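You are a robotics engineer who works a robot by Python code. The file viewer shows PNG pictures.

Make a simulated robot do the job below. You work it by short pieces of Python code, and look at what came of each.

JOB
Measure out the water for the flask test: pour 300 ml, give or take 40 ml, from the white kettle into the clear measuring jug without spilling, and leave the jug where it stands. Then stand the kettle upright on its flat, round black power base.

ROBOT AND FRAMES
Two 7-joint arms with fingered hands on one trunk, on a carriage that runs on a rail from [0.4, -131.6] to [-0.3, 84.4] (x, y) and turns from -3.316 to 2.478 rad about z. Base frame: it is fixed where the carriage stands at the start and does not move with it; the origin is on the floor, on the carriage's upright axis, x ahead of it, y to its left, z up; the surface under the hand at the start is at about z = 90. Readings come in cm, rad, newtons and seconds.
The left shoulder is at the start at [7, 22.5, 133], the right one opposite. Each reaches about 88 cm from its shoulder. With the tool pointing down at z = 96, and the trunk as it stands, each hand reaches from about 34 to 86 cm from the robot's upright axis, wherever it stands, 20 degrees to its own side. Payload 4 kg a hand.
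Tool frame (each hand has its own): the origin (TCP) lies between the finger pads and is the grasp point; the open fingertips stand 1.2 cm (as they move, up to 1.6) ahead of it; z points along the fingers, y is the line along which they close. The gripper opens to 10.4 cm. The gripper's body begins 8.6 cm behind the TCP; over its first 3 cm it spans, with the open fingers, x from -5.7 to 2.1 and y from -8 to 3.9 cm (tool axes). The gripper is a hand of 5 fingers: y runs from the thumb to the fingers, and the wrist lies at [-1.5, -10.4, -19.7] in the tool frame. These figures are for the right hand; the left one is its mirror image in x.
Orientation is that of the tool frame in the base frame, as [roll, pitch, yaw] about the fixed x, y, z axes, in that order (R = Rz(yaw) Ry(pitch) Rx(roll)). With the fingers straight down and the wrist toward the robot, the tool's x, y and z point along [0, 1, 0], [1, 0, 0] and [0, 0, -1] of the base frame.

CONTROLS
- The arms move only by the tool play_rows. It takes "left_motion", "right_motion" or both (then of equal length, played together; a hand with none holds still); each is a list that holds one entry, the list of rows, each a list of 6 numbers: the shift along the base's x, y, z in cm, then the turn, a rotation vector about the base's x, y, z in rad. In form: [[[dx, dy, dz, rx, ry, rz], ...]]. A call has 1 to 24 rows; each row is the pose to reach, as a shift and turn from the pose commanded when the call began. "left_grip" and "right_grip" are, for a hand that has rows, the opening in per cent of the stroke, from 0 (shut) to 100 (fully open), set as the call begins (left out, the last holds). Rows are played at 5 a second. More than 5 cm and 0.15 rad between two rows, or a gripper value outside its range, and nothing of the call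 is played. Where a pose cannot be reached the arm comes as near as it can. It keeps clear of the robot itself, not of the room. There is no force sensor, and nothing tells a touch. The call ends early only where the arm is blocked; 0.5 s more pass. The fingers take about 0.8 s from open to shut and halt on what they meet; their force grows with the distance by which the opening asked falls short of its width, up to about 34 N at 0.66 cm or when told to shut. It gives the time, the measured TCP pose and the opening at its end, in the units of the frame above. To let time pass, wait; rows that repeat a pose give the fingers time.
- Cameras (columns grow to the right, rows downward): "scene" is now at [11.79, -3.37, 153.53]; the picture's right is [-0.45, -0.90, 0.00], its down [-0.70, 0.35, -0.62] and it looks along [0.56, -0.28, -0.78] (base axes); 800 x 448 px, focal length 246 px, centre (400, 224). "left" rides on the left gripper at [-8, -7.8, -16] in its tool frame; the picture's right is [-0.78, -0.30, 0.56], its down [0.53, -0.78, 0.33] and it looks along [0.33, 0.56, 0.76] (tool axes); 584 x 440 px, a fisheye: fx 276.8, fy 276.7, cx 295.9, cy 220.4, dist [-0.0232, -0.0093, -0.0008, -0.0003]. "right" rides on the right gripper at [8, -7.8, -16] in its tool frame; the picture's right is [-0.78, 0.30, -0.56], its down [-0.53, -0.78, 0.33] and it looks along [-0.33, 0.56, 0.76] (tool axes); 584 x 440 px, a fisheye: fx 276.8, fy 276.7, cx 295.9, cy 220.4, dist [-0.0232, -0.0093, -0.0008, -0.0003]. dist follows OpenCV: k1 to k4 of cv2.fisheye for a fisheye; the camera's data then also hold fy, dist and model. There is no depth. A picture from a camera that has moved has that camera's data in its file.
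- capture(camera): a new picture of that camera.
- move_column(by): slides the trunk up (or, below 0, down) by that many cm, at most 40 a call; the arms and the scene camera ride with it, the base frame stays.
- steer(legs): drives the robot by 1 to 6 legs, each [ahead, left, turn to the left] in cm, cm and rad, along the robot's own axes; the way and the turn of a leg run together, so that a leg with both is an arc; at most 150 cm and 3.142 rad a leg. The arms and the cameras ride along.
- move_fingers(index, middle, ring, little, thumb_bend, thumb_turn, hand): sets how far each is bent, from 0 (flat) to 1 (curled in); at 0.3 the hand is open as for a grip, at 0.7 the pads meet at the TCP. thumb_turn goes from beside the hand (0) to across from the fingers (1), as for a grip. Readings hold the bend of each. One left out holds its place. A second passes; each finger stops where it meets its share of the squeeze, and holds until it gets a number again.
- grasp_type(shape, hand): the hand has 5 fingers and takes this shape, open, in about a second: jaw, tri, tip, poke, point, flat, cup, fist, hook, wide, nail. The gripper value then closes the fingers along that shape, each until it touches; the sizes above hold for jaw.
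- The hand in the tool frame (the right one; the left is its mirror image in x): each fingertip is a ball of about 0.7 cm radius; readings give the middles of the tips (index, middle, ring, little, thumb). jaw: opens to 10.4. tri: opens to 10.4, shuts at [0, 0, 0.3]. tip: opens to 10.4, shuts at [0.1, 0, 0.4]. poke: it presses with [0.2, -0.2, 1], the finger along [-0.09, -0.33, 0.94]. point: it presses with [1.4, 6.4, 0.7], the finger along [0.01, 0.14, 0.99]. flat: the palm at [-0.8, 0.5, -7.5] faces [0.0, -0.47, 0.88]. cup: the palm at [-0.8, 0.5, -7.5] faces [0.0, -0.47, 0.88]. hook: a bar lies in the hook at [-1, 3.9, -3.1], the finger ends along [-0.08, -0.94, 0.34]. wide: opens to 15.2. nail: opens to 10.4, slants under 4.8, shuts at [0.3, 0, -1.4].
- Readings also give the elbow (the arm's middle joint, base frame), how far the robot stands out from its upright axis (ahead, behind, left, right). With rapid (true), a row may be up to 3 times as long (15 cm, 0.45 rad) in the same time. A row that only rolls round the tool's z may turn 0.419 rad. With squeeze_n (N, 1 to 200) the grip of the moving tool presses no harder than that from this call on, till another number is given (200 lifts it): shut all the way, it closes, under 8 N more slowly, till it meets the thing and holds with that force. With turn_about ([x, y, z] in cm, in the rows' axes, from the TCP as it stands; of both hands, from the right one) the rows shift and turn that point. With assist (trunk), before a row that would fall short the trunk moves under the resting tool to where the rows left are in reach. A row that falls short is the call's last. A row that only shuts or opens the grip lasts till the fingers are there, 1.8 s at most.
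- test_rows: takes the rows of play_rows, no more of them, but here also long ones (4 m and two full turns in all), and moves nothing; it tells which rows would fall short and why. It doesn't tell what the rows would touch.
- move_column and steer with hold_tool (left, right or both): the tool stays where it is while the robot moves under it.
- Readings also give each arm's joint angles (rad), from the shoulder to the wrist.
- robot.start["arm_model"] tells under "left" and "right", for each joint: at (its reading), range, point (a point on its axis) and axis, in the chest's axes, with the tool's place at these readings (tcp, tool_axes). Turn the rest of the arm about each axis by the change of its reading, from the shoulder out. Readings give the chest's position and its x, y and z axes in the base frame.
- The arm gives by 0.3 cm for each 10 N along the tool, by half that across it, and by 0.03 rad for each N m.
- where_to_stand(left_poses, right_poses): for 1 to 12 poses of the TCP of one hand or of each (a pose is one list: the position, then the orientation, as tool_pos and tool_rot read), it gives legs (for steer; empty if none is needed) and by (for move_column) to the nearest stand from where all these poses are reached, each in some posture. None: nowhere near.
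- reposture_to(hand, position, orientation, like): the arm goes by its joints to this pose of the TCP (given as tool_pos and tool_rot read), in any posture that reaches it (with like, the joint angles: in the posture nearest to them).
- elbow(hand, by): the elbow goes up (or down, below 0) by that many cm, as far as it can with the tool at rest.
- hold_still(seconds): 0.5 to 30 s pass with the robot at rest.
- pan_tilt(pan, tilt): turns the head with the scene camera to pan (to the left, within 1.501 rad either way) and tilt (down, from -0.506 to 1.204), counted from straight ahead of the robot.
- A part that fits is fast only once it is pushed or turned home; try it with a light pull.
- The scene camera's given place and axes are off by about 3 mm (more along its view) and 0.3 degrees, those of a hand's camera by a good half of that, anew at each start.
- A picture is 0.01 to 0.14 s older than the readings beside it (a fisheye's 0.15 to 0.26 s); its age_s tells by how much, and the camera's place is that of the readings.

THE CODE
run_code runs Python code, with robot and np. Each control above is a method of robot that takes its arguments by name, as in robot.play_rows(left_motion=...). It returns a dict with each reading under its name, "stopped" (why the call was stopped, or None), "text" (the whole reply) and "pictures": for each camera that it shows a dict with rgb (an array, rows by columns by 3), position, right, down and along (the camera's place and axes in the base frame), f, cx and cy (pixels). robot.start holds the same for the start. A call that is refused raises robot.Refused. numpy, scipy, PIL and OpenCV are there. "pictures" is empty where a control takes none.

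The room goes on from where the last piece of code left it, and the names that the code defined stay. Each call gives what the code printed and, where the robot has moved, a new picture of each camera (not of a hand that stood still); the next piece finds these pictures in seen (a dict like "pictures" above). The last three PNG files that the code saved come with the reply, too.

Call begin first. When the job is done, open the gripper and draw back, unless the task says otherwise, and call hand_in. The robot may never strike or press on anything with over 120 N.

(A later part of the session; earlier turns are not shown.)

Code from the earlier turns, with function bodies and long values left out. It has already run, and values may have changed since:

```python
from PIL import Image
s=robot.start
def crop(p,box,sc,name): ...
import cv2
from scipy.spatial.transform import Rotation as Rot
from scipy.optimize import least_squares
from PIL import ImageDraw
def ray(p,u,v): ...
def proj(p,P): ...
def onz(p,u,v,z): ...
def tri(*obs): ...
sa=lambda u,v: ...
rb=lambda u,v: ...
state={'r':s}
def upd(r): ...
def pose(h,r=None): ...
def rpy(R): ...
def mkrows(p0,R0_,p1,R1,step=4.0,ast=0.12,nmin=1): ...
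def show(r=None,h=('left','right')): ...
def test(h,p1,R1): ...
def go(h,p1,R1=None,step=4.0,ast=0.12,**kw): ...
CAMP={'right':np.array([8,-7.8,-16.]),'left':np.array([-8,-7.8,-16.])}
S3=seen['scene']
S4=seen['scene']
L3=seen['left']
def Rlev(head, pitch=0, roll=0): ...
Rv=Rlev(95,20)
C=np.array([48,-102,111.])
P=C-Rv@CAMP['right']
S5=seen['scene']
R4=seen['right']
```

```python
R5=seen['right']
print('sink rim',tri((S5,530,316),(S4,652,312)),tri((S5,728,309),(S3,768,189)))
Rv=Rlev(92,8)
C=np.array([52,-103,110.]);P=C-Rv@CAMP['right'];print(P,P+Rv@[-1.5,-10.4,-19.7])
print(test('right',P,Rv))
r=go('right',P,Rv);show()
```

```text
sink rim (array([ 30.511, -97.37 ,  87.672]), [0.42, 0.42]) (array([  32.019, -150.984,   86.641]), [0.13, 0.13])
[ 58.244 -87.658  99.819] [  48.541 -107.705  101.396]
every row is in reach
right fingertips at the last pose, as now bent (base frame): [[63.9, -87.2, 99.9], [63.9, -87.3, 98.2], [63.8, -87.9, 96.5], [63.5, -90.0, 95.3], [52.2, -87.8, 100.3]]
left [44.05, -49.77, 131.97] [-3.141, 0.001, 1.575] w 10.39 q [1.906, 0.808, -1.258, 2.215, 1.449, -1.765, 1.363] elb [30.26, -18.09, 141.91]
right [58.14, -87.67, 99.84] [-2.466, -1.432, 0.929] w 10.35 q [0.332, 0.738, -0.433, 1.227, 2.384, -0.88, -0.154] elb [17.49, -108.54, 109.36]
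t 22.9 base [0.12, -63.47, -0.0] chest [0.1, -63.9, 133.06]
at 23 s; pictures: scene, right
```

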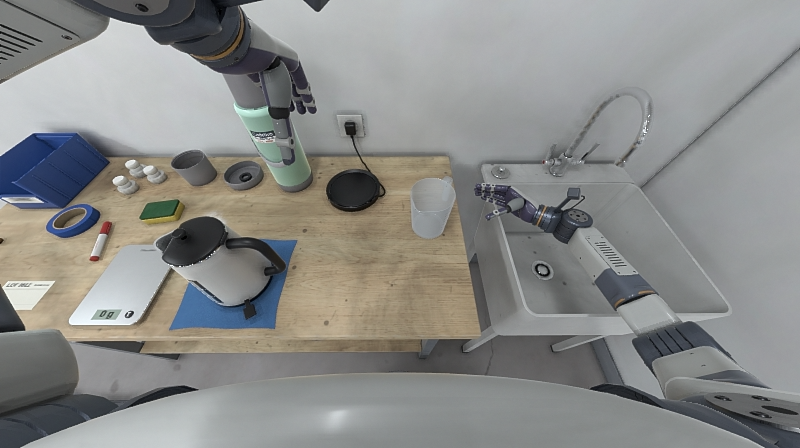

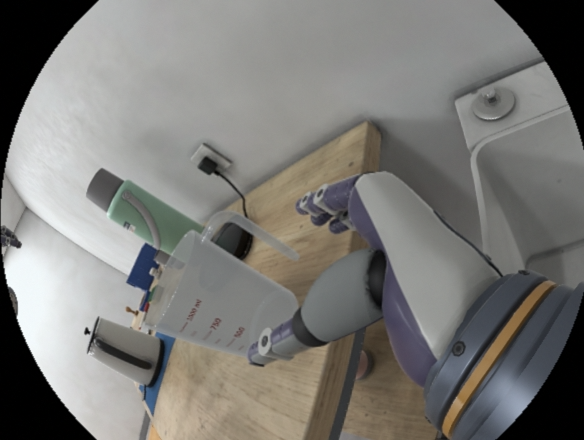

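```python
R6=seen['right']
def virt(p,T,fov=30,n=900,up=(0,0,1)):
    # upright pinhole view of picture p, looking at the point T
    a=np.array(T,float)-p['position'];a/=np.linalg.norm(a)
    rt=np.cross(a,up);rt/=np.linalg.norm(rt);dn=np.cross(a,rt)
    f=n/2/np.tan(np.radians(fov/2))
    u,v=np.meshgrid(np.arange(n),np.arange(n))
    D=a+((u-n/2)/f)[...,None]*rt+((v-n/2)/f)[...,None]*dn
    uv=proj(p,p['position']+D.reshape(-1,3)*30).reshape(n,n,2).astype(np.float32)
    im=cv2.remap(p['rgb'],uv[...,0],uv[...,1],cv2.INTER_CUBIC)
    return dict(rgb=im,position=np.array(p['position']),right=rt,down=dn,along=a,f=f,cx=n/2,cy=n/2)
def save(p,name): Image.fromarray(p['rgb'] if isinstance(p,dict) else p).save(name)
r=upd(robot.grasp_type(shape='fist',hand='right'));print(r['right_bend'],r['right_fingertips'])
Rv=Rlev(100,10)
C=np.array([54,-102,108.5]);P=C-Rv@CAMP['right'];print(P,P+Rv@[-1.5,-10.4,-19.7])
r=go('right',P,Rv);show()
R7=robot.capture(camera='right')['pictures']['right']
V7=virt(R7,[58,-75,97],45);save(V7,'a.png')
```

```text
[0.97, 0.98, 0.97, 0.97, 0.88, 0.65] [[0.61, -0.61, -5.4], [-0.96, -0.7, -5.42], [-2.5, -1.01, -5.91], [-3.72, -1.06, -6.23], [2.02, 2.24, -2.02]]
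[ 57.883 -86.264  97.762] [  51.095 -107.405  100.105]
left [44.13, -49.6, 131.86] [-3.141, 0.001, 1.575] w 10.39 q [1.906, 0.808, -1.258, 2.215, 1.449, -1.765, 1.363] elb [30.26, -18.09, 141.91]
right [57.88, -86.28, 97.74] [-2.522, -1.399, 1.132] w 0.0 q [0.445, 0.681, -0.504, 1.063, 2.334, -1.056, -0.201] elb [20.68, -107.32, 109.22]
t 26.0 base [0.12, -63.47, -0.0] chest [0.19, -63.72, 133.08]
at 26 s; pictures: scene, right, a.png
```

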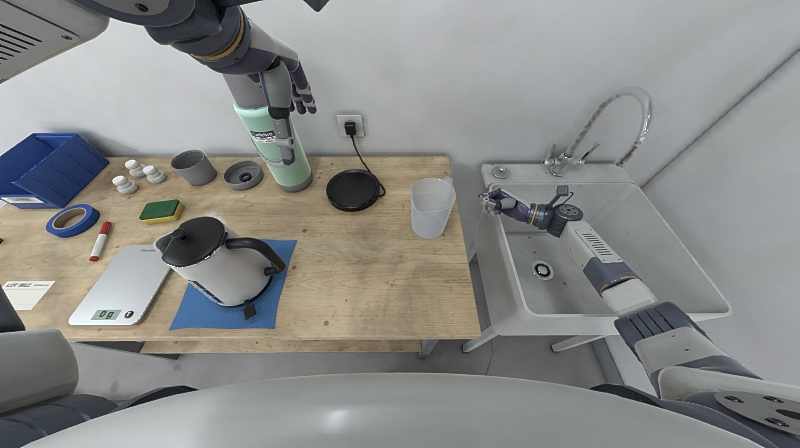

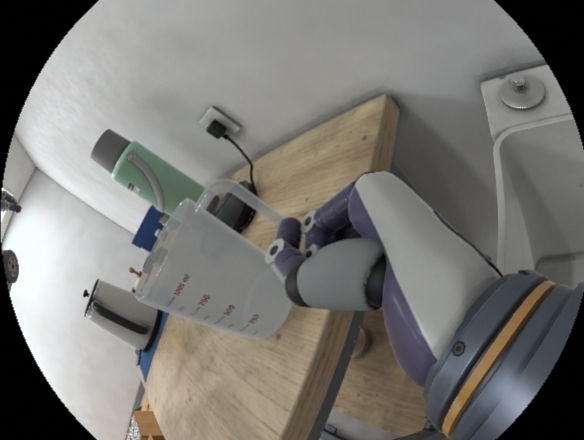

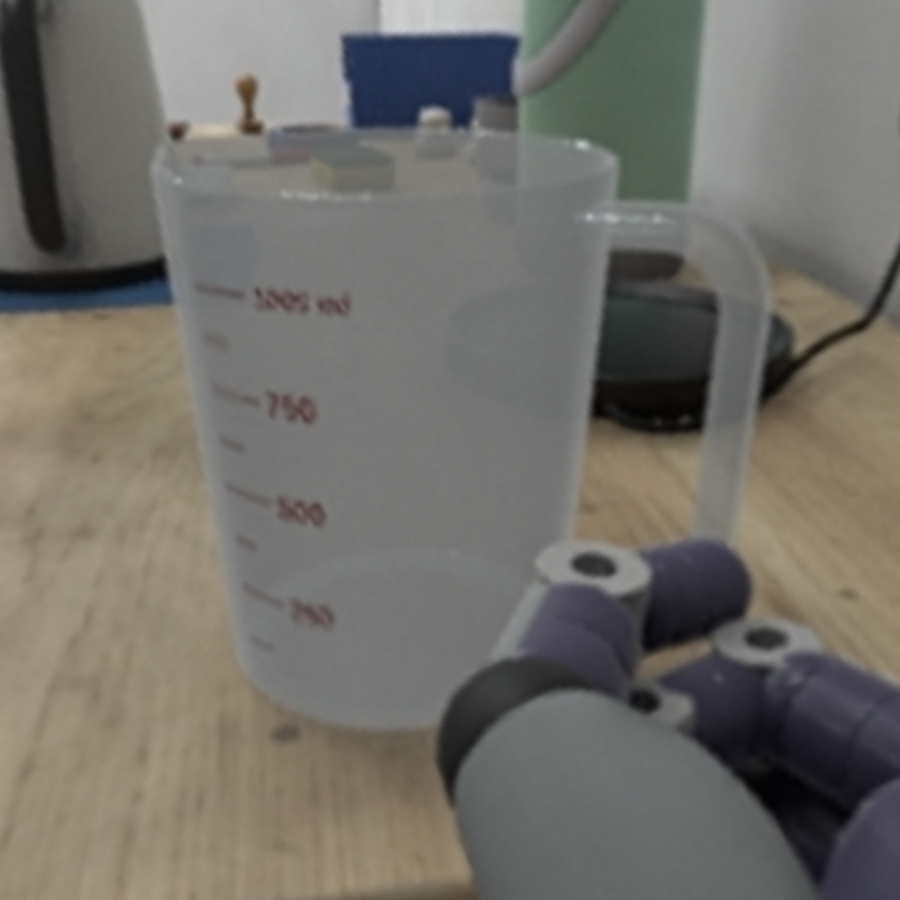

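```python
Rv=Rlev(62,10)
C=np.array([39,-96,108.5]);P=C-Rv@CAMP['right'];print(P,P+Rv@[-1.5,-10.4,-19.7])
print(test('right',P,Rv))
p,R=pose('right')
r=go('right',p+[-3,-4,1])
r=go('right',P,Rv);show()
robot.hold_still(seconds=0.5)
R8=robot.capture(camera='right')['pictures']['right']
V8=virt(R8,[58,-75,97],45);save(V8,'a.png')
```

```text
[ 51.747 -85.99   97.762] [ 33.383 -98.471 100.105]
every row is in reach
right fingertips at the last pose, as now bent (base frame): [[48.7, -90.8, 99.2], [48.3, -90.9, 97.8], [47.5, -91.3, 96.3], [47.1, -91.7, 95.2], [52.7, -88.5, 99.8]]
left [44.11, -49.55, 131.86] [-3.141, 0.003, 1.575] w 10.39 q [1.906, 0.808, -1.258, 2.213, 1.45, -1.765, 1.361] elb [30.64, -18.11, 141.84]
right [51.77, -85.98, 97.68] [-2.501, -1.398, 0.441] w 0.0 q [-0.213, 0.731, -0.264, 1.819, 2.361, -0.07, -0.178] elb [3.87, -108.99, 107.46]
t 28.6 base [0.12, -63.47, -0.0] chest [0.12, -63.68, 132.92]
at 29 s; pictures: scene, right, a.png
```

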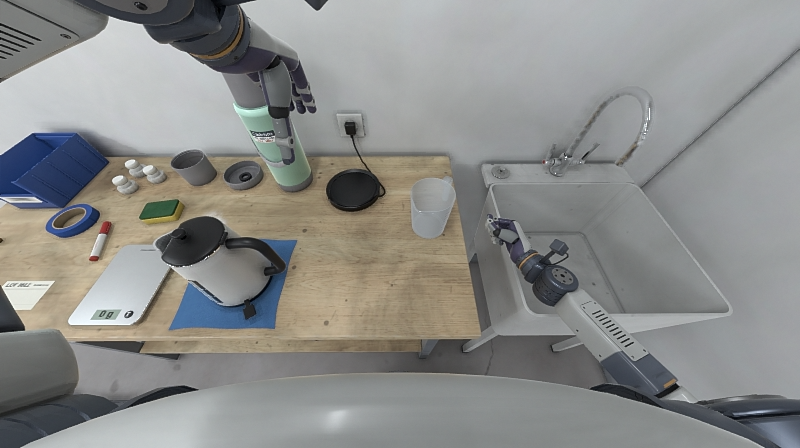

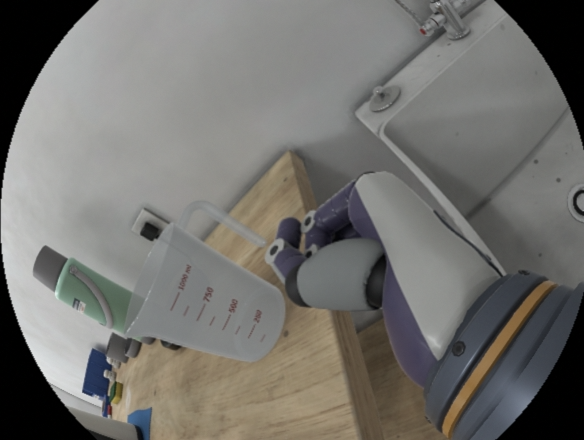

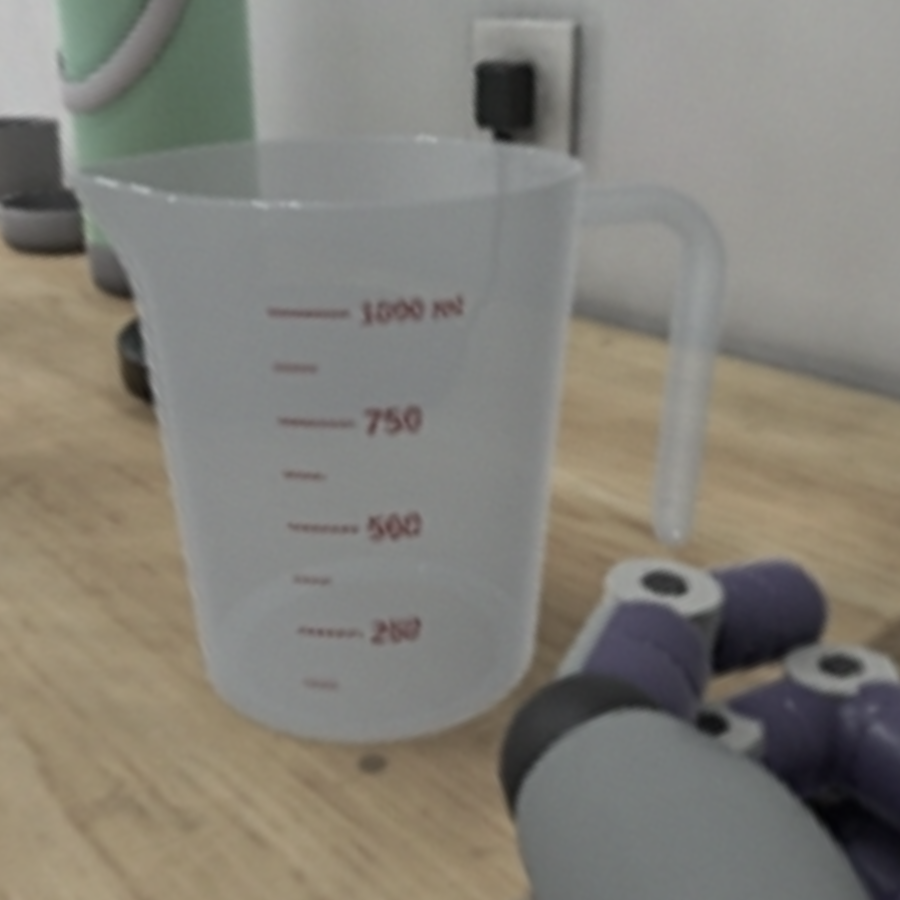

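```python
m7={1000:(247,296),875:(229,346),750:(260,402),625:(245,449),500:(270,502),375:(257,547),250:(283,605),125:(273,649)}
m8={1000:(350,314),875:(318,369),750:(355,424),625:(326,477),500:(359,530),375:(331,581),250:(363,634),125:(339,686)}
for k in m7: print(k,tri((V7,*m7[k]),(V8,*m8[k])))
print('spot',tri((V7,285,735),(V8,372,765)))
print('spout',tri((V7,166,141),(V8,72,176)))
def circ(c,r,z,n=360):
    t=np.linspace(0,2*np.pi,n);return np.stack([c[0]+r*np.cos(t),c[1]+r*np.sin(t),np.full(n,z)],1)
def dcurve(p,pts,uv):
    q=proj(p,pts);return np.array([np.min(np.linalg.norm(q-np.array(x),axis=1)) for x in uv])
bot={'7':(V7,[(245,675),(290,710),(340,726),(400,731)]),'8':(V8,[(215,695),(270,730),(360,745),(450,728),(515,690)])}
top={'7':(V7,[(300,195),(400,197),(500,192),(590,175),(617,158),(575,143),(480,131)]),'8':(V8,[(260,206),(350,206),(450,199),(540,184),(583,166),(520,146),(425,137),(330,137)])}
def res(x):
    o=[]
    for p,uv in bot.values(): o+=list(np.array([np.linalg.norm(onz(p,u,v,x[5])[:2]-x[:2])-x[2] for u,v in uv])*20)
    for p,uv in top.values(): o+=list(dcurve(p,circ(x[:2],x[3],x[4],3000),uv))
    return o
f=least_squares(res,[58,-74,4.8,6,104.5,90],diff_step=1e-3);print(f.x,np.round(f.fun,1))
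```

```text
1000 (array([ 52.945, -77.277, 102.215]), [0.1, 0.1])
875 (array([ 52.42 , -76.719, 100.9  ]), [0.13, 0.13])
750 (array([ 53.065, -77.162,  99.57 ]), [0.09, 0.09])
625 (array([ 52.599, -76.582,  98.16 ]), [0.12, 0.12])
500 (array([ 53.128, -77.085,  96.834]), [0.06, 0.06])
375 (array([ 52.699, -76.443,  95.297]), [0.1, 0.1])
250 (array([ 53.275, -76.911,  93.76 ]), [0.08, 0.08])
125 (array([ 52.91 , -76.284,  92.036]), [0.09, 0.09])
spot (array([ 53.11 , -77.333,  89.972]), [0.12, 0.12])
spout (array([ 50.659, -69.044, 104.618]), [0.01, 0.01])
[ 56.741 -72.694   5.071   5.98  104.625  90.042] [ 1.7  2.4  3.2  3.7 -0.  -2.5 -2.8 -4.1 -1.6  4.9  5.3  5.1  1.4  1.5  3.7  1.8  0.3  1.8  4.5  7.8  1.2  3.8  5.4  5. ]
at 29 s; pictures: none, as the robot has not moved
```

```python
JUG=np.array([56.8,-72.8])
p,R=pose('right')
r=go('right',p+[-2,-3,22]);show(h='right')
a4=lambda u,v:(S4,295+u/7-.5,195+v/7-.5)
l3=lambda u,v:(L3,365+u/7-.5,245+v/7-.5)
print('knob',tri(a4(322,262),l3(345,520),sa(333,500),rb(137,177)))
print('spout',tri(a4(112,335),l3(78,672),sa(222,580)))
print('hinge',tri(a4(597,315),l3(695,305),rb(247,285)))
print('switch',tri(a4(612,810),l3(820,678),sa(487,752),rb(198,552)))
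crop(S5,(145,205,305,335),6,'a.png')
```

```text
right [49.57, -88.88, 119.69] [-2.499, -1.396, 0.441] w 0.0 q [-0.808, 1.452, 0.442, 2.306, 2.705, 0.26, 0.171] elb [6.09, -120.22, 129.32]
t 30.8 base [0.12, -63.47, -0.0] chest [0.29, -63.8, 132.92]
knob (array([ 39.364, -20.389, 112.584]), [0.3, 0.28, 0.37, 0.3])
spout (array([ 39.122, -13.65 , 109.697]), [0.44, 0.36, 0.4])
hinge (array([ 39.595, -27.877, 109.672]), [0.26, 0.27, 0.07])
switch (array([ 30.036, -27.697,  92.565]), [0.23, 0.15, 0.27, 0.24])
at 31 s; pictures: scene, right, a.png
```

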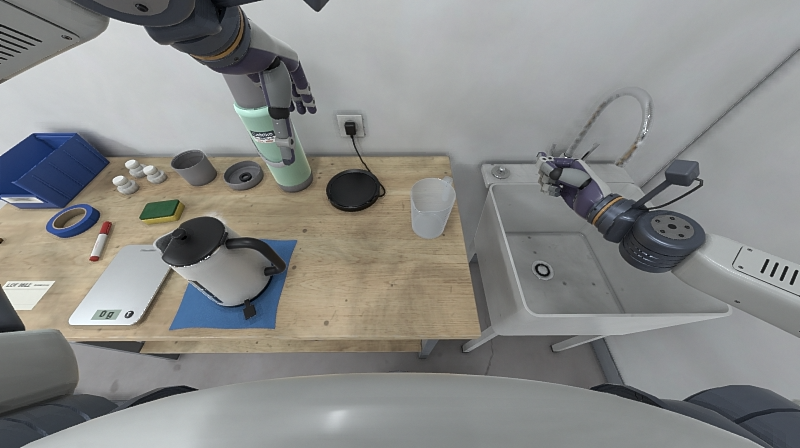

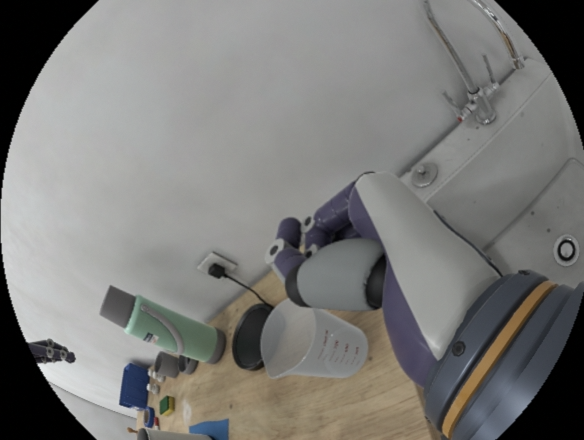

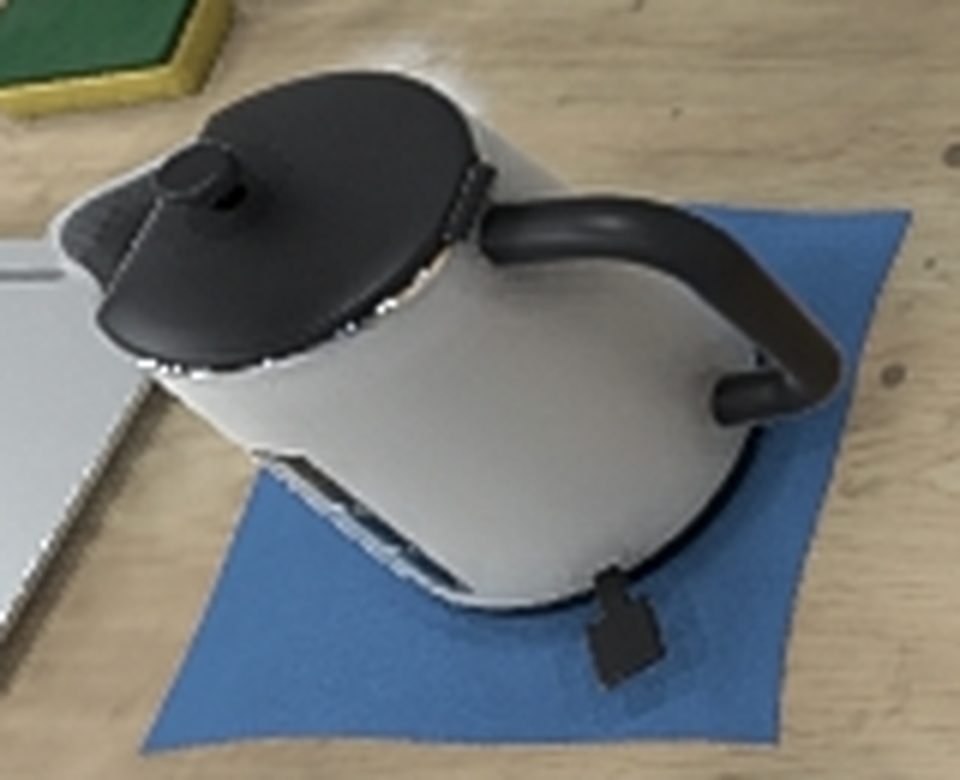

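```python
r=go('left',[42,-28,136])
Rv=Rlev(70,15)
print(test('right',[46,-72,131],Rv))
r=go('right',[46,-72,131],Rv);show()
r=upd(robot.pan_tilt(pan=-0.3,tilt=0.6))
r=upd(robot.grasp_type(shape='hook',hand='right'));print(r['right_bend'],r['right_fingertips'],r['right_gripper_width'])
HS={}
HS['hook']=(robot.capture(camera='scene')['pictures']['scene'],robot.capture(camera='right')['pictures']['right'],r)
p,R=pose('right')
save(virt(HS['hook'][0],p+R@[0,0,-6],36),'a.png')
```

```text
right hand would fall short: row 1, 2 (row 1: joint 1, 5 at its end (1 is at the shoulder); short by 6.0 cm and 0.052 rad; the last pose is in reach with the trunk moved by -10.0 cm; with assist the robot looks for a place from which the rows are in reach)
right fingertips at the last pose, as now bent (base frame): [[43.8, -77.0, 132.9], [43.2, -77.3, 131.5], [42.5, -77.9, 130.1], [42.1, -78.4, 129.1], [47.4, -74.1, 133.1]]
left [41.99, -28.14, 136.15] [-3.141, 0.001, 1.575] w 10.39 q [1.862, 1.395, -1.068, 2.098, 1.595, -1.735, 0.691] elb [14.31, -8.32, 136.22]
right [48.85, -85.48, 122.18] [-2.509, -1.383, 0.479] w 0.0 q [-0.86, 1.541, 0.534, 2.393, 2.869, 0.358, 0.086] elb [8.66, -120.37, 131.67]
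t 33.6 base [0.12, -63.47, -0.0] chest [0.25, -63.72, 133.04]
[0.58, 0.52, 0.55, 0.62, 0.34, 0.13] [[0.74, 3.43, -1.72], [-0.97, 3.83, -0.87], [-2.85, 3.24, -1.33], [-4.78, 2.51, -2.67], [4.93, 5.04, -4.29]] 3.99
at 36 s; pictures: scene, right, left, a.png
```

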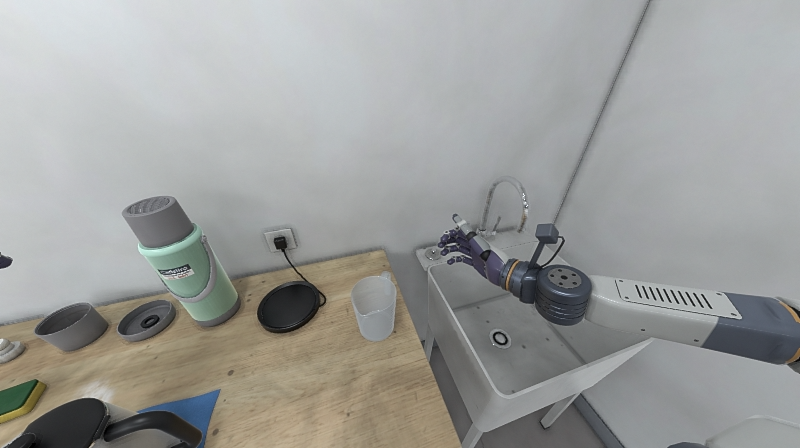

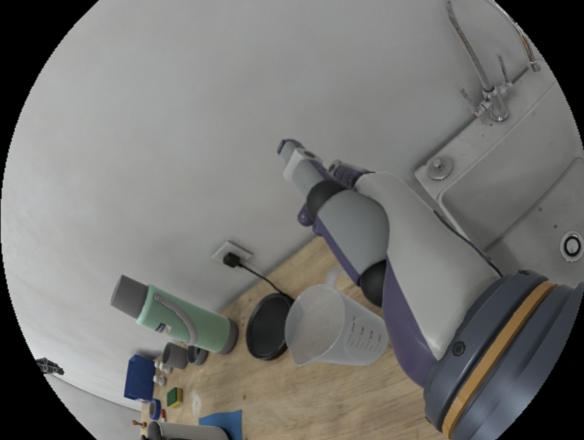

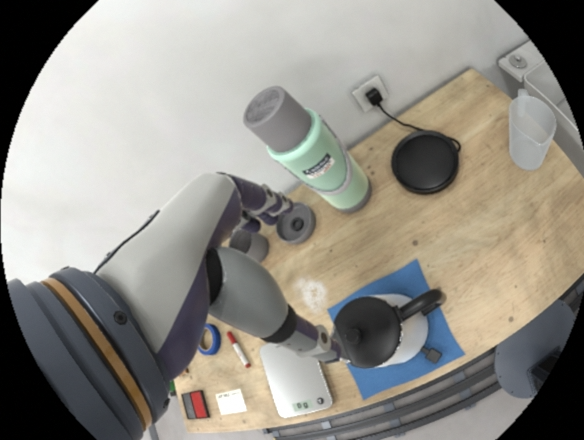

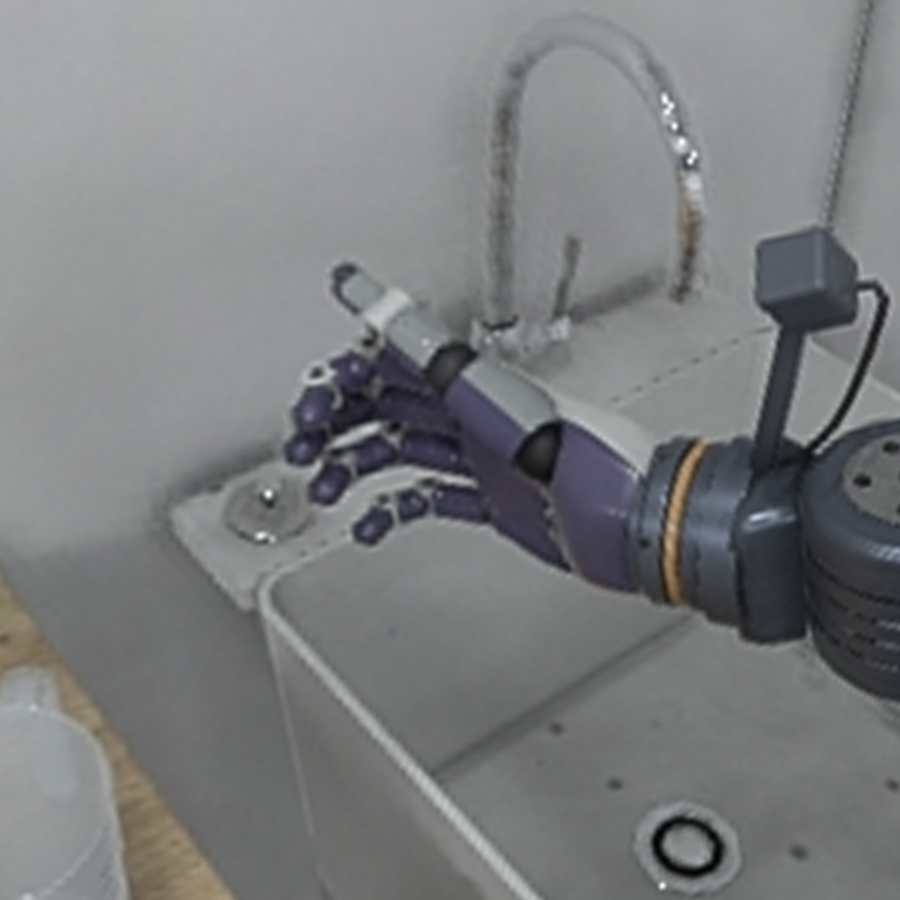

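```python
AM=s['arm_model']
def rotm(ax,a):
    x,y,z=ax;c=np.cos(a);sn=np.sin(a);C=1-c
    return np.array([[c+x*x*C,x*y*C-z*sn,x*z*C+y*sn],[y*x*C+z*sn,c+y*y*C,y*z*C-x*sn],[z*x*C-y*sn,z*y*C+x*sn,c+z*z*C]])
_M={h:(np.array(AM[h]['at']),np.array(AM[h]['point'],float),np.array([np.array(a)/np.linalg.norm(a) for a in AM[h]['axis']]),np.array(AM[h]['tcp']),np.array(AM[h]['tool_axes']).T,np.array(AM[h]['range'])) for h in AM}
def fk(h,q,ch=None):
    at,pt,ax,tcp,TA,rg=_M[h]
    R=np.eye(3);t=np.zeros(3);pts=[]
    for i in range(7):
        pts.append(R@pt[i]+t)
        Ri=rotm(ax[i],q[i]-at[i]);t=R@(pt[i]-Ri@pt[i])+t;R=R@Ri
    p=R@tcp+t;Rt=R@TA;pts=np.array(pts)
    if ch is not None:
        Rc=rotm([0,0,1],ch[3]);c=np.array(ch[:3])
        p=Rc@p+c;Rt=Rc@Rt;pts=pts@Rc.T+c
    return p,Rt,pts
def chest(r=None):
    r=r or state['r'];return list(r['chest position'])+[r['robot x, y, heading'][2]]
def ik(h,p,R,ch,q0,wq=0.05,wm=0.0):
    rg=_M[h][5];mid=rg.mean(1);hw=(rg[:,1]-rg[:,0])/2
    q0=np.clip(q0,rg[:,0]+.02,rg[:,1]-.02)
    def f(q):
        pp,RR,_=fk(h,q,ch)
        return np.r_[pp-p,Rot.from_matrix(RR@R.T).as_rotvec()*30,wq*(q-q0),wm*((q-mid)/hw)**4]
    o=least_squares(f,q0,bounds=(rg[:,0]+.01,rg[:,1]-.01),max_nfev=60)
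    return o.x,np.linalg.norm(o.fun[:6]),np.min(np.minimum(o.x-rg[:,0],rg[:,1]-o.x))
r=state['r']
for h in('left','right'):
    p,Rt,pts=fk(h,r[h+'_joint angles'],chest());print(p,pose(h)[0],Rot.from_matrix(Rt@pose(h)[1].T).as_rotvec(),pts[3],r[h+'_elbow'])
_go=go
def go(h,p1,R1=None,step=4.0,ast=0.12,force=False,**kw):
    p0,R0_=pose(h)
    if R1 is None:R1=R0_
    t=test(h,p1,R1)
    if not t.startswith('every row') and not force:
        print('NOT MOVED:',t);raise RuntimeError('out of reach')
    return _go(h,p1,R1,step,ast,**kw)
# hand: tips against the bend
tips={}
for b in (0.0,0.15,0.3,0.45,0.6,0.7,0.8,0.9,1.0):
    r=upd(robot.move_fingers(hand='right',index=b,middle=b,ring=b,little=b));tips[b]=np.array(r['right_fingertips']);print(b,r['right_bend'],r['right_fingertips'])
```

```text
[ 42.161 -28.088 136.068] [ 41.98 -28.1  136.1 ] [ 0.001  0.    -0.002] [ 14.421  -8.064 136.192] [14.31, -8.32, 136.22]
[ 49.012 -85.533 122.123] [ 48.87 -85.44 122.18] [ 0.002 -0.002 -0.004] [   8.482 -120.243  131.752] [8.62, -120.21, 131.7]
0.0 [0.26, 0.2, 0.25, 0.36, 0.74, 0.2] [[1.03, 6.93, -1.3], [-1.09, 7.74, -0.69], [-2.99, 6.78, -1.23], [-5.05, 5.17, -2.53], [5.0, 4.77, -4.04]]
0.15 [0.23, 0.15, 0.15, 0.21, 0.74, 0.2] [[0.75, 7.16, -0.44], [-1.04, 8.46, -0.34], [-2.97, 7.97, -0.9], [-5.02, 6.31, -2.4], [5.0, 4.77, -4.04]]
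0.3 [0.3, 0.3, 0.3, 0.34, 0.74, 0.2] [[0.58, 5.86, 0.3], [-1.06, 5.97, 0.45], [-2.74, 6.02, -0.02], [-4.7, 5.18, -1.79], [5.0, 4.77, -4.04]]
0.45 [0.42, 0.45, 0.45, 0.45, 0.34, 0.24] [[0.63, 4.3, 0.56], [-1.04, 4.0, 0.41], [-2.72, 3.98, -0.02], [-4.8, 4.19, -1.15], [4.82, 4.86, -4.12]]
0.6 [0.6, 0.6, 0.6, 0.6, 0.74, 0.14] [[0.57, 2.02, 0.36], [-1.12, 2.02, 0.4], [-2.8, 2.08, 0.1], [-4.85, 2.19, -1.11], [4.93, 4.93, -4.06]]
0.7 [0.7, 0.7, 0.7, 0.7, 0.74, 0.14] [[0.69, 0.74, 0.4], [-1.14, 0.71, 0.39], [-2.81, 0.81, 0.03], [-5.05, 0.85, -1.33], [4.93, 4.93, -4.06]]
0.8 [0.8, 0.8, 0.8, 0.8, 0.74, 0.14] [[0.56, -1.24, -1.44], [-1.03, -1.0, -1.61], [-2.48, -1.23, -1.92], [-4.14, -0.98, -2.81], [4.93, 4.93, -4.06]]
0.9 [0.89, 0.9, 0.9, 0.9, 0.74, 0.14] [[0.36, -1.7, -3.63], [-0.95, -1.43, -3.87], [-2.39, -1.7, -4.36], [-3.67, -1.58, -4.91], [4.93, 4.93, -4.06]]
1.0 [0.99, 1.0, 1.0, 1.0, 0.74, 0.14] [[0.46, -0.65, -5.69], [-0.93, -0.66, -5.81], [-2.48, -0.86, -6.24], [-3.9, -0.98, -6.67], [4.93, 4.93, -4.06]]
at 47 s; pictures: scene, right
```

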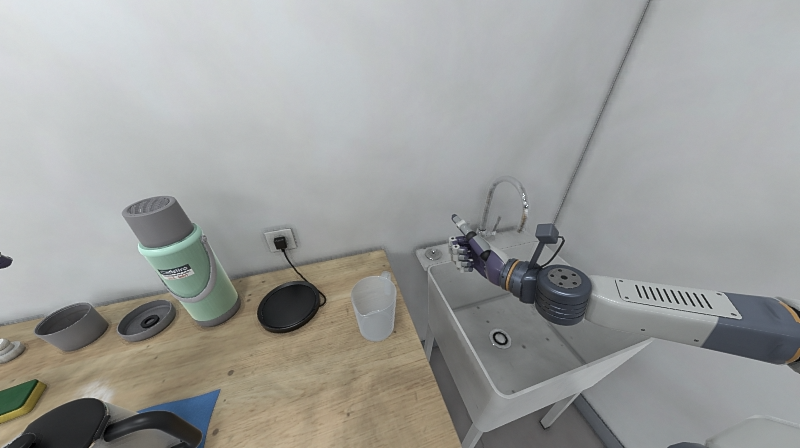

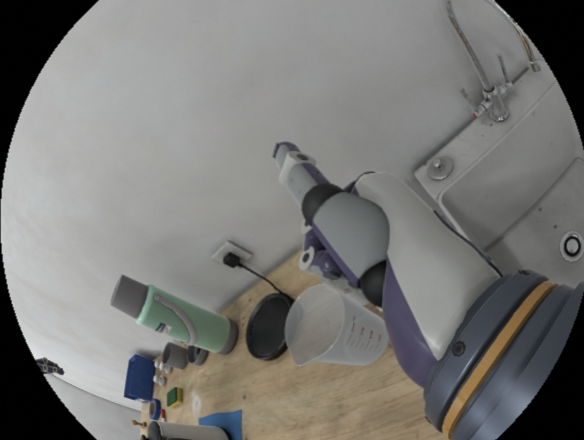

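```python
r=upd(robot.grasp_type(shape='hook',hand='right'));print(r['right_bend'],r['right_fingertips'],r['right_gripper_width'])
def grip(h,g,n=6,**kw):
    return upd(robot.play_rows(**{h+'_motion':[[[0]*6]*n],h+'_grip':g},**kw))
for g in (100,75,50,25,0):
    r=grip('right',g);print(g,r['right_bend'],r['right_fingertips'],r['right_gripper_width'])
HS['hook0']=(robot.capture(camera='scene')['pictures']['scene'],robot.capture(camera='right')['pictures']['right'],r)
p,R=pose('right')
save(virt(HS['hook0'][0],p+R@[0,0,-6],26),'a.png')
```

```text
[0.6, 0.54, 0.59, 0.69, 0.74, 0.14] [[0.79, 3.29, -1.69], [-0.97, 3.55, -1.15], [-2.86, 3.03, -1.65], [-4.62, 2.03, -3.05], [4.93, 4.93, -4.06]] 3.94
100 [0.59, 0.53, 0.58, 0.68, 0.74, 0.14] [[0.79, 3.29, -1.69], [-0.97, 3.55, -1.15], [-2.78, 3.05, -1.62], [-4.57, 2.11, -3.04], [4.93, 4.93, -4.06]] 3.99
75 [0.74, 0.71, 0.73, 0.75, 0.75, 0.13] [[0.83, 1.99, -2.41], [-0.98, 2.21, -1.78], [-2.78, 1.68, -2.25], [-4.54, 1.1, -3.7], [4.99, 4.82, -4.13]] 3.0
50 [0.81, 0.79, 0.8, 0.82, 0.75, 0.13] [[0.67, 1.05, -3.34], [-0.94, 1.2, -2.89], [-2.68, 0.88, -3.32], [-4.41, 0.4, -4.51], [5.0, 4.89, -4.18]] 2.01
25 [0.88, 0.86, 0.87, 0.89, 0.79, 0.14] [[0.7, 0.57, -4.36], [-0.98, 0.6, -4.04], [-2.69, 0.32, -4.5], [-4.42, 0.05, -5.53], [4.89, 4.81, -4.12]] 1.0
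0 [1.0, 1.0, 1.0, 0.96, 0.82, 0.13] [[0.82, 0.06, -6.19], [-0.99, 0.04, -6.19], [-2.75, -0.18, -6.33], [-4.38, -0.02, -6.34], [3.92, 5.21, -4.41]] 0.04
at 58 s; pictures: scene, right, a.png
```

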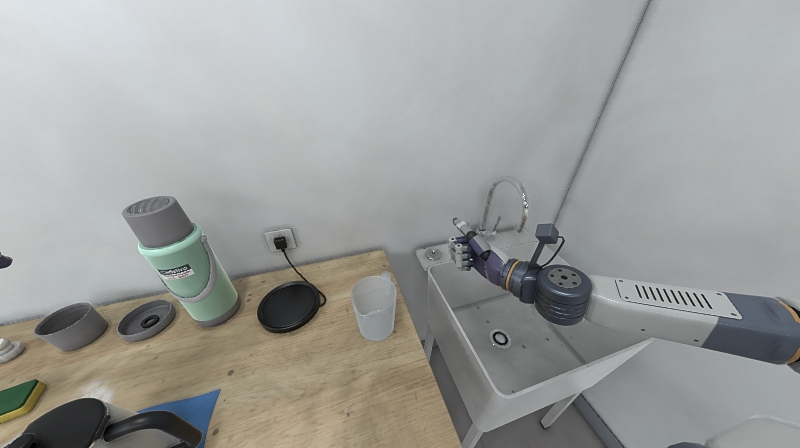

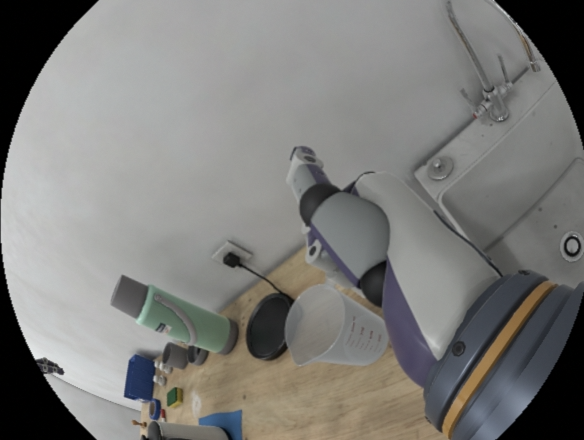

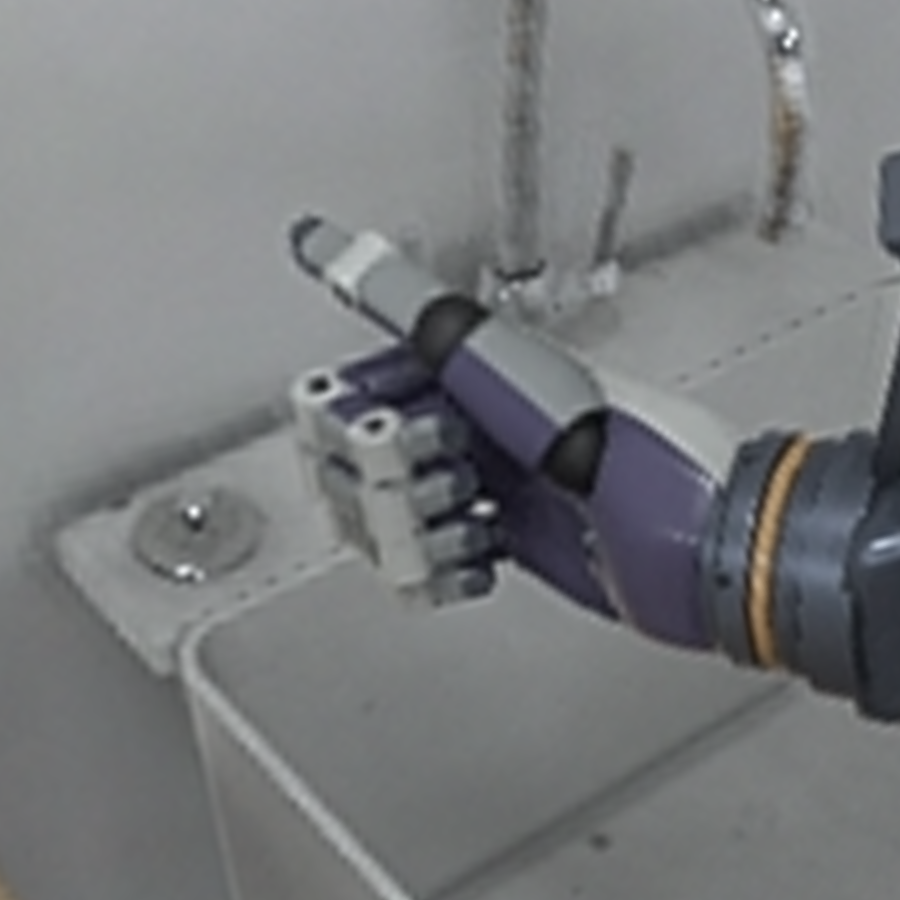

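```python
def ortho(p,O,ex,ey,xr,yr,sc=50,grid=1,lab=True):
    xs=np.arange(xr[0],xr[1],1/sc);ys=np.arange(yr[1],yr[0],-1/sc)
    X,Y=np.meshgrid(xs,ys);P=np.array(O,float)+X[...,None]*np.array(ex)+Y[...,None]*np.array(ey)
    uv=proj(p,P.reshape(-1,3)).reshape(*X.shape,2).astype(np.float32)
    im=Image.fromarray(cv2.remap(p['rgb'],uv[...,0],uv[...,1],cv2.INTER_CUBIC));d=ImageDraw.Draw(im,'RGBA')
    if grid:
        for x in np.arange(np.ceil(xr[0]/grid)*grid,xr[1],grid):
            u=(x-xr[0])*sc;d.line([u,0,u,im.height],fill=(255,255,0,60));d.text((u+2,2),'%g'%x,fill=(255,0,0,255))
        for y in np.arange(np.ceil(yr[0]/grid)*grid,yr[1],grid):
            v=(yr[1]-y)*sc;d.line([0,v,im.width,v],fill=(255,255,0,60));d.text((2,v+2),'%g'%y,fill=(255,0,0,255))
    return im
def hcat(ims,name):
    W=sum(i.width for i in ims);H=max(i.height for i in ims);o=Image.new('RGB',(W,H));x=0
    for i in ims:o.paste(i,(x,0));x+=i.width
    o.save(name)
ims=[]
p,R=pose('right')
for g in (100,60,30):
    upd(robot.grasp_type(shape='hook',hand='right'));r=grip('right',g)
    r=upd(robot.move_fingers(hand='right',thumb_turn=1.0,thumb_bend=0.1));robot.hold_still(seconds=0.6)
    c=robot.capture(camera='right');print(c['right_fingertips'],c['right_bend'])
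    ims.append(ortho(c['pictures']['right'],p+R@[1.3,0,0],R[:,1],R[:,2],(-3,9),(-10,3),sc=45))
hcat(ims,'a.png')
```

```text
Traceback (most recent call last):
  File "code20", line 22, in <module>
    c=robot.capture(camera='right');print(c['right_fingertips'],c['right_bend'])
                                          ~^^^^^^^^^^^^^^^^^^^^
KeyError: 'right_fingertips'
at 62 s; pictures: scene, right
```

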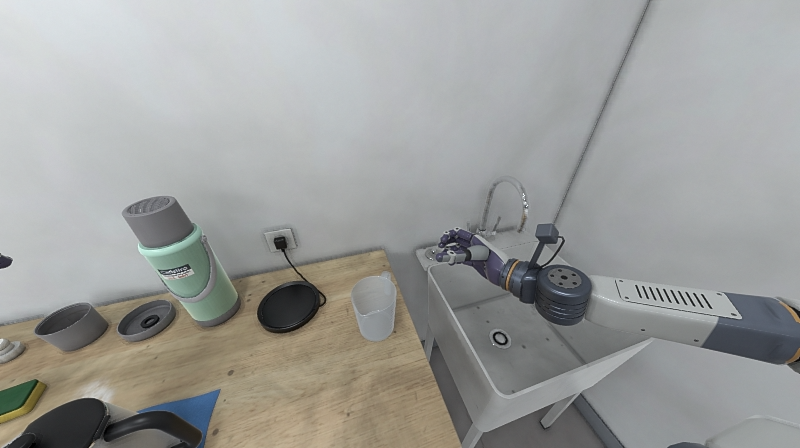

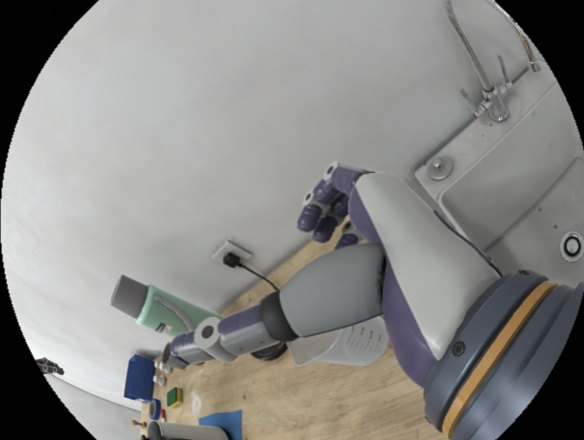

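```python
def cap(c): return robot.capture(camera=c)['pictures'][c]
ims=[]
p,R=pose('right')
for g in (100,60,30):
    upd(robot.grasp_type(shape='hook',hand='right'));r=grip('right',g)
    r=upd(robot.move_fingers(hand='right',thumb_turn=1.0,thumb_bend=0.1));r=upd(robot.hold_still(seconds=0.6))
    print(r['right_fingertips'],r['right_bend'])
    ims.append(ortho(cap('right'),p+R@[1.3,0,0],R[:,1],R[:,2],(-3,9),(-10,3),sc=45))
hcat(ims,'a.png')
```

```text
[[0.77, 3.26, -1.53], [-1.02, 3.69, -1.03], [-2.76, 3.1, -1.56], [-4.64, 2.18, -2.98], [4.5, -7.29, -1.21]] [0.6, 0.53, 0.58, 0.67, 0.18, 0.67]
[[0.69, 1.37, -2.95], [-1.0, 1.53, -2.41], [-2.63, 1.2, -2.88], [-4.41, 0.63, -4.26], [3.25, -7.36, -0.74]] [0.78, 0.76, 0.77, 0.79, 0.16, 0.78]
[[0.7, 0.64, -4.16], [-0.96, 0.71, -3.65], [-2.71, 0.38, -4.23], [-4.05, 0.01, -5.38], [3.42, -7.52, -0.86]] [0.86, 0.84, 0.85, 0.88, 0.12, 0.77]
at 76 s; pictures: scene, right, a.png
```

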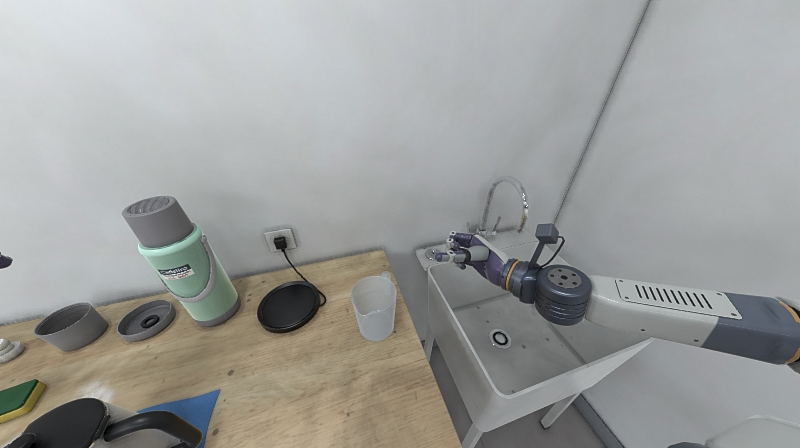

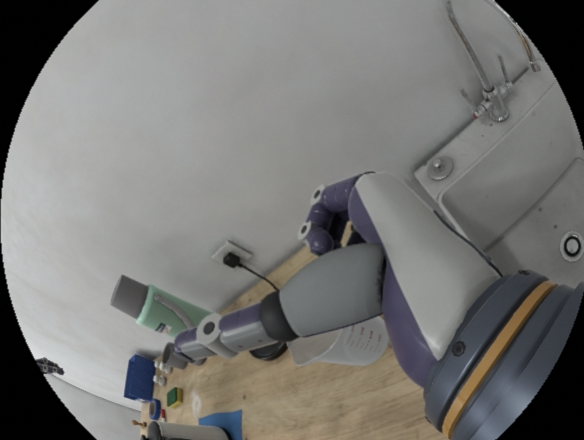

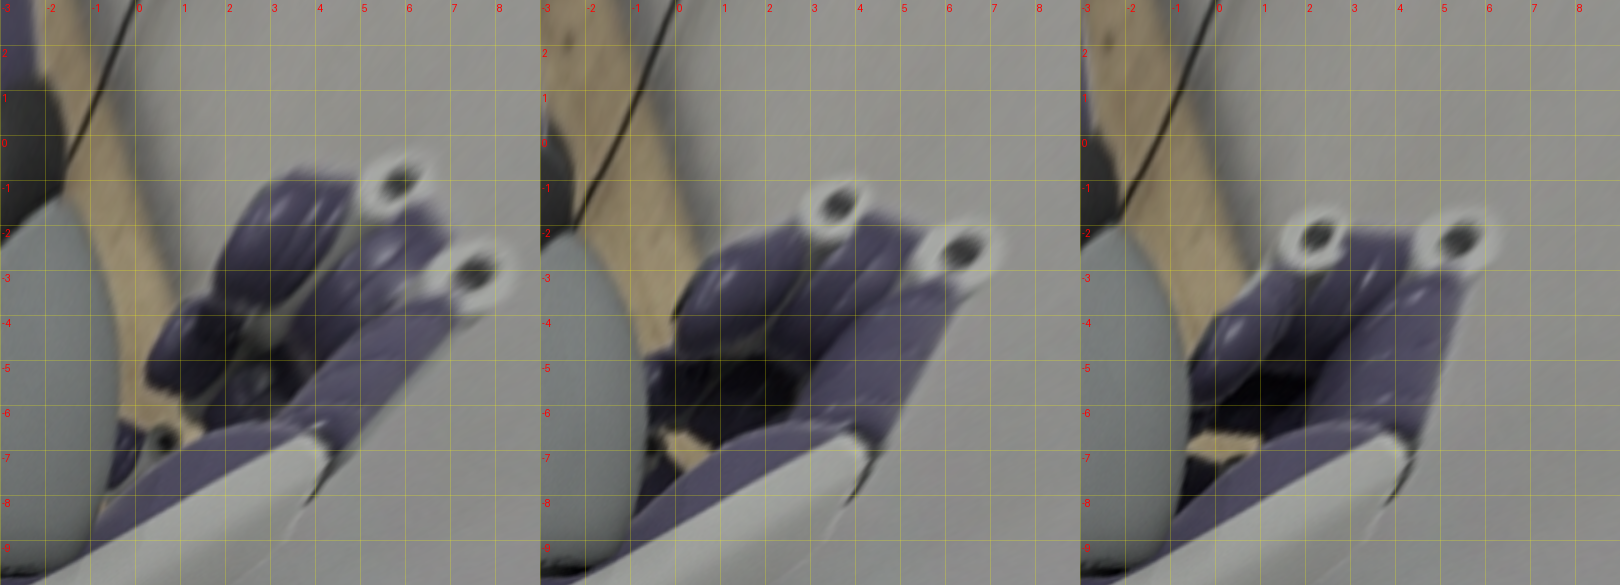

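```python
r=upd(robot.grasp_type(shape='hook',hand='right'))
BAR=np.array([-2,2.7,-4.8])
def gpose(beta,bar=np.array([39.8,-34.3,102]),psi=92):
    R=Rlev(psi+beta);return bar-R@BAR,R
qn=np.array([0.2,1.0,-0.4,1.6,2.2,-0.6,-0.1])
for beta in (0,):
  P,R=gpose(beta)
  for hd in (0,0.4,0.8):
    for cy in (0,-15,-30,-45):
      for cz in (133,143):
        q,e,m=ik('right',P,R,[0,cy,cz,hd],qn,wq=0.01,wm=0.3)
        print(beta,hd,cy,cz,q.round(2),round(e,2),round(m,2),fk('right',q,[0,cy,cz,hd])[2][3].round(0))
```

```text
0 0 0 133 [-0.34  0.37  0.54  1.74  2.04 -1.38  0.05] 0.0 0.63 [ -2. -36. 103.]
0 0 0 143 [-0.27  0.36  0.42  1.41  2.06 -1.43 -0.25] 0.0 0.58 [  0. -35. 112.]
0 0 -15 133 [-0.44  0.34  0.16  2.02  1.92 -0.95  0.04] 0.01 0.49 [ -5. -49. 103.]
0 0 -15 143 [-0.38  0.27  0.11  1.69  2.01 -1.05 -0.28] 0.0 0.67 [ -3. -47. 112.]
0 0 -30 133 [-0.3   0.43 -0.41  2.09  1.69 -0.42  0.14] 0.0 0.43 [ -0. -66. 103.]
0 0 -30 143 [-0.35  0.18 -0.25  1.75  1.9  -0.7  -0.31] 0.0 0.59 [ -3. -58. 111.]
0 0 -45 133 [ 0.47  0.47 -1.44  1.94  2.03  0.46  0.07] 0.0 0.58 [ 21. -81. 105.]
0 0 -45 143 [-0.19  0.06 -0.63  1.61  1.93 -0.36 -0.45] 0.0 0.46 [  2. -68. 109.]
0 0.4 0 133 [-0.59  0.14  1.08  1.74  2.15 -1.55 -0.02] 0.0 0.46 [  1. -31. 105.]
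0 0.4 0 143 [-0.55  0.19  0.92  1.41  2.15 -1.57 -0.32] 0.0 0.44 [  3. -32. 114.]
0 0.4 -15 133 [-0.7  -0.02  0.73  2.09  2.02 -1.19 -0.05] 0.0 0.38 [ -4. -41. 106.]
0 0.4 -15 143 [-0.63  0.01  0.62  1.75  2.07 -1.23 -0.35] 0.0 0.41 [ -1. -42. 115.]
0 0.4 -30 133 [-0.74  0.13  0.15  2.23  1.87 -0.6  -0.13] 0.0 0.29 [ -3. -60. 107.]
0 0.4 -30 143 [-0.65  0.04  0.15  1.88  2.07 -0.76 -0.49] 0.0 0.45 [ -2. -57. 115.]
0 0.4 -45 133 [-0.    0.69 -1.    2.14  1.85  0.54  0.08] 0.0 0.38 [ 24. -81. 106.]
0 0.4 -45 143 [-0.17  0.51 -0.82  1.8   1.08  0.4   0.74] 0.0 0.72 [ 18. -78. 113.]
0 0.8 0 133 [-0.72 -0.06  1.5   1.55  2.28 -1.73 -0.11] 0.0 0.28 [  5. -27. 107.]
0 0.8 0 143 [-0.7   0.03  1.31  1.21  2.26 -1.74 -0.42] 0.0 0.27 [  8. -28. 117.]
0 0.8 -15 133 [-0.44  1.52 -1.53  1.99  1.23  1.84  1.02] 0.0 0.16 [ 44. -50. 130.]
0 0.8 -15 143 [-0.6   1.24 -1.2   1.66  1.22  1.69  1.15] 0.0 0.31 [ 39. -52. 132.]
0 0.8 -30 133 [-0.33  1.39 -1.29  2.24  1.39  1.45  0.74] 0.0 0.27 [ 43. -65. 125.]
0 0.8 -30 143 [-0.38  1.14 -1.16  1.89  1.32  1.36  0.88] 0.0 0.62 [ 39. -65. 128.]
0 0.8 -45 133 [-0.26  0.99 -0.95  2.26  1.66  1.02  0.34] 0.0 0.25 [ 38. -78. 113.]
0 0.8 -45 143 [-0.21  0.85 -1.03  1.91  1.46  1.03  0.59] 0.0 0.6 [ 36. -75. 120.]
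at 77 s; pictures: scene, right
```

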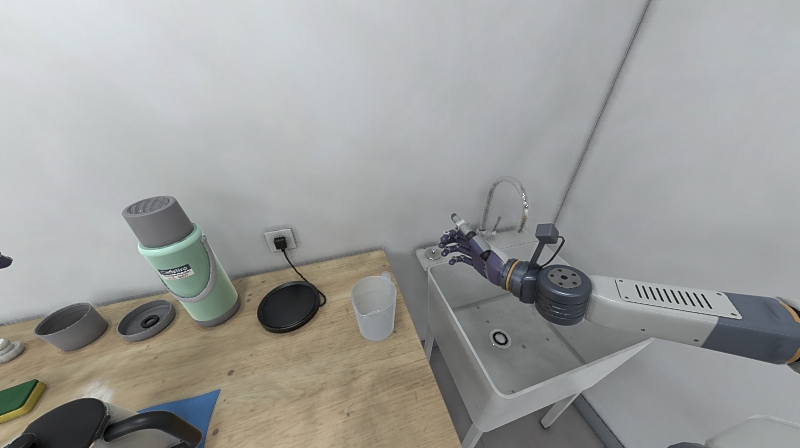

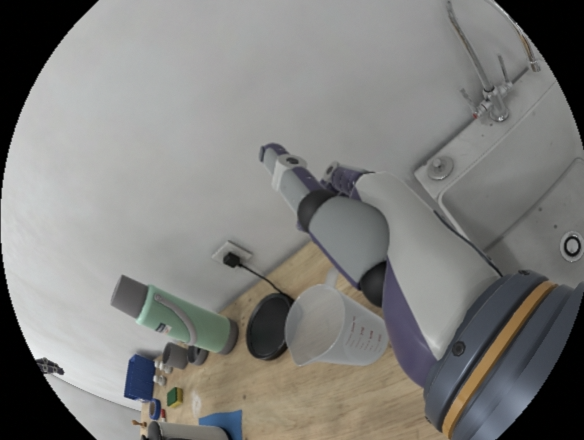

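```python
r=upd(robot.move_column(by=9))
r=upd(robot.steer(legs=[[0,46,0]]));show()
r=upd(robot.pan_tilt(pan=-0.45,tilt=1.0))
Rv=Rlev(75,15)
print(test('right',[42,-46,112],Rv))
```

```text
left [41.76, 17.81, 145.07] [-3.141, 0.001, 1.573] w 10.39 q [1.864, 1.393, -1.068, 2.098, 1.597, -1.737, 0.693] elb [13.96, 37.78, 145.09]
right [48.81, -39.54, 131.01] [-2.51, -1.386, 0.48] w 4.0 q [-0.932, 1.543, 0.607, 2.393, 2.869, 0.358, 0.089] elb [8.24, -74.7, 140.92]
t 81.8 base [-0.1, -17.41, -0.001] chest [-0.02, -17.75, 142.04]
every row is in reach
right fingertips at the last pose, as now bent (base frame): [[44.8, -48.3, 112.7], [44.9, -48.2, 110.8], [43.9, -48.7, 109.3], [42.2, -50.3, 107.9], [46.4, -50.5, 117.0]]
at 83 s; pictures: scene, right, left
```

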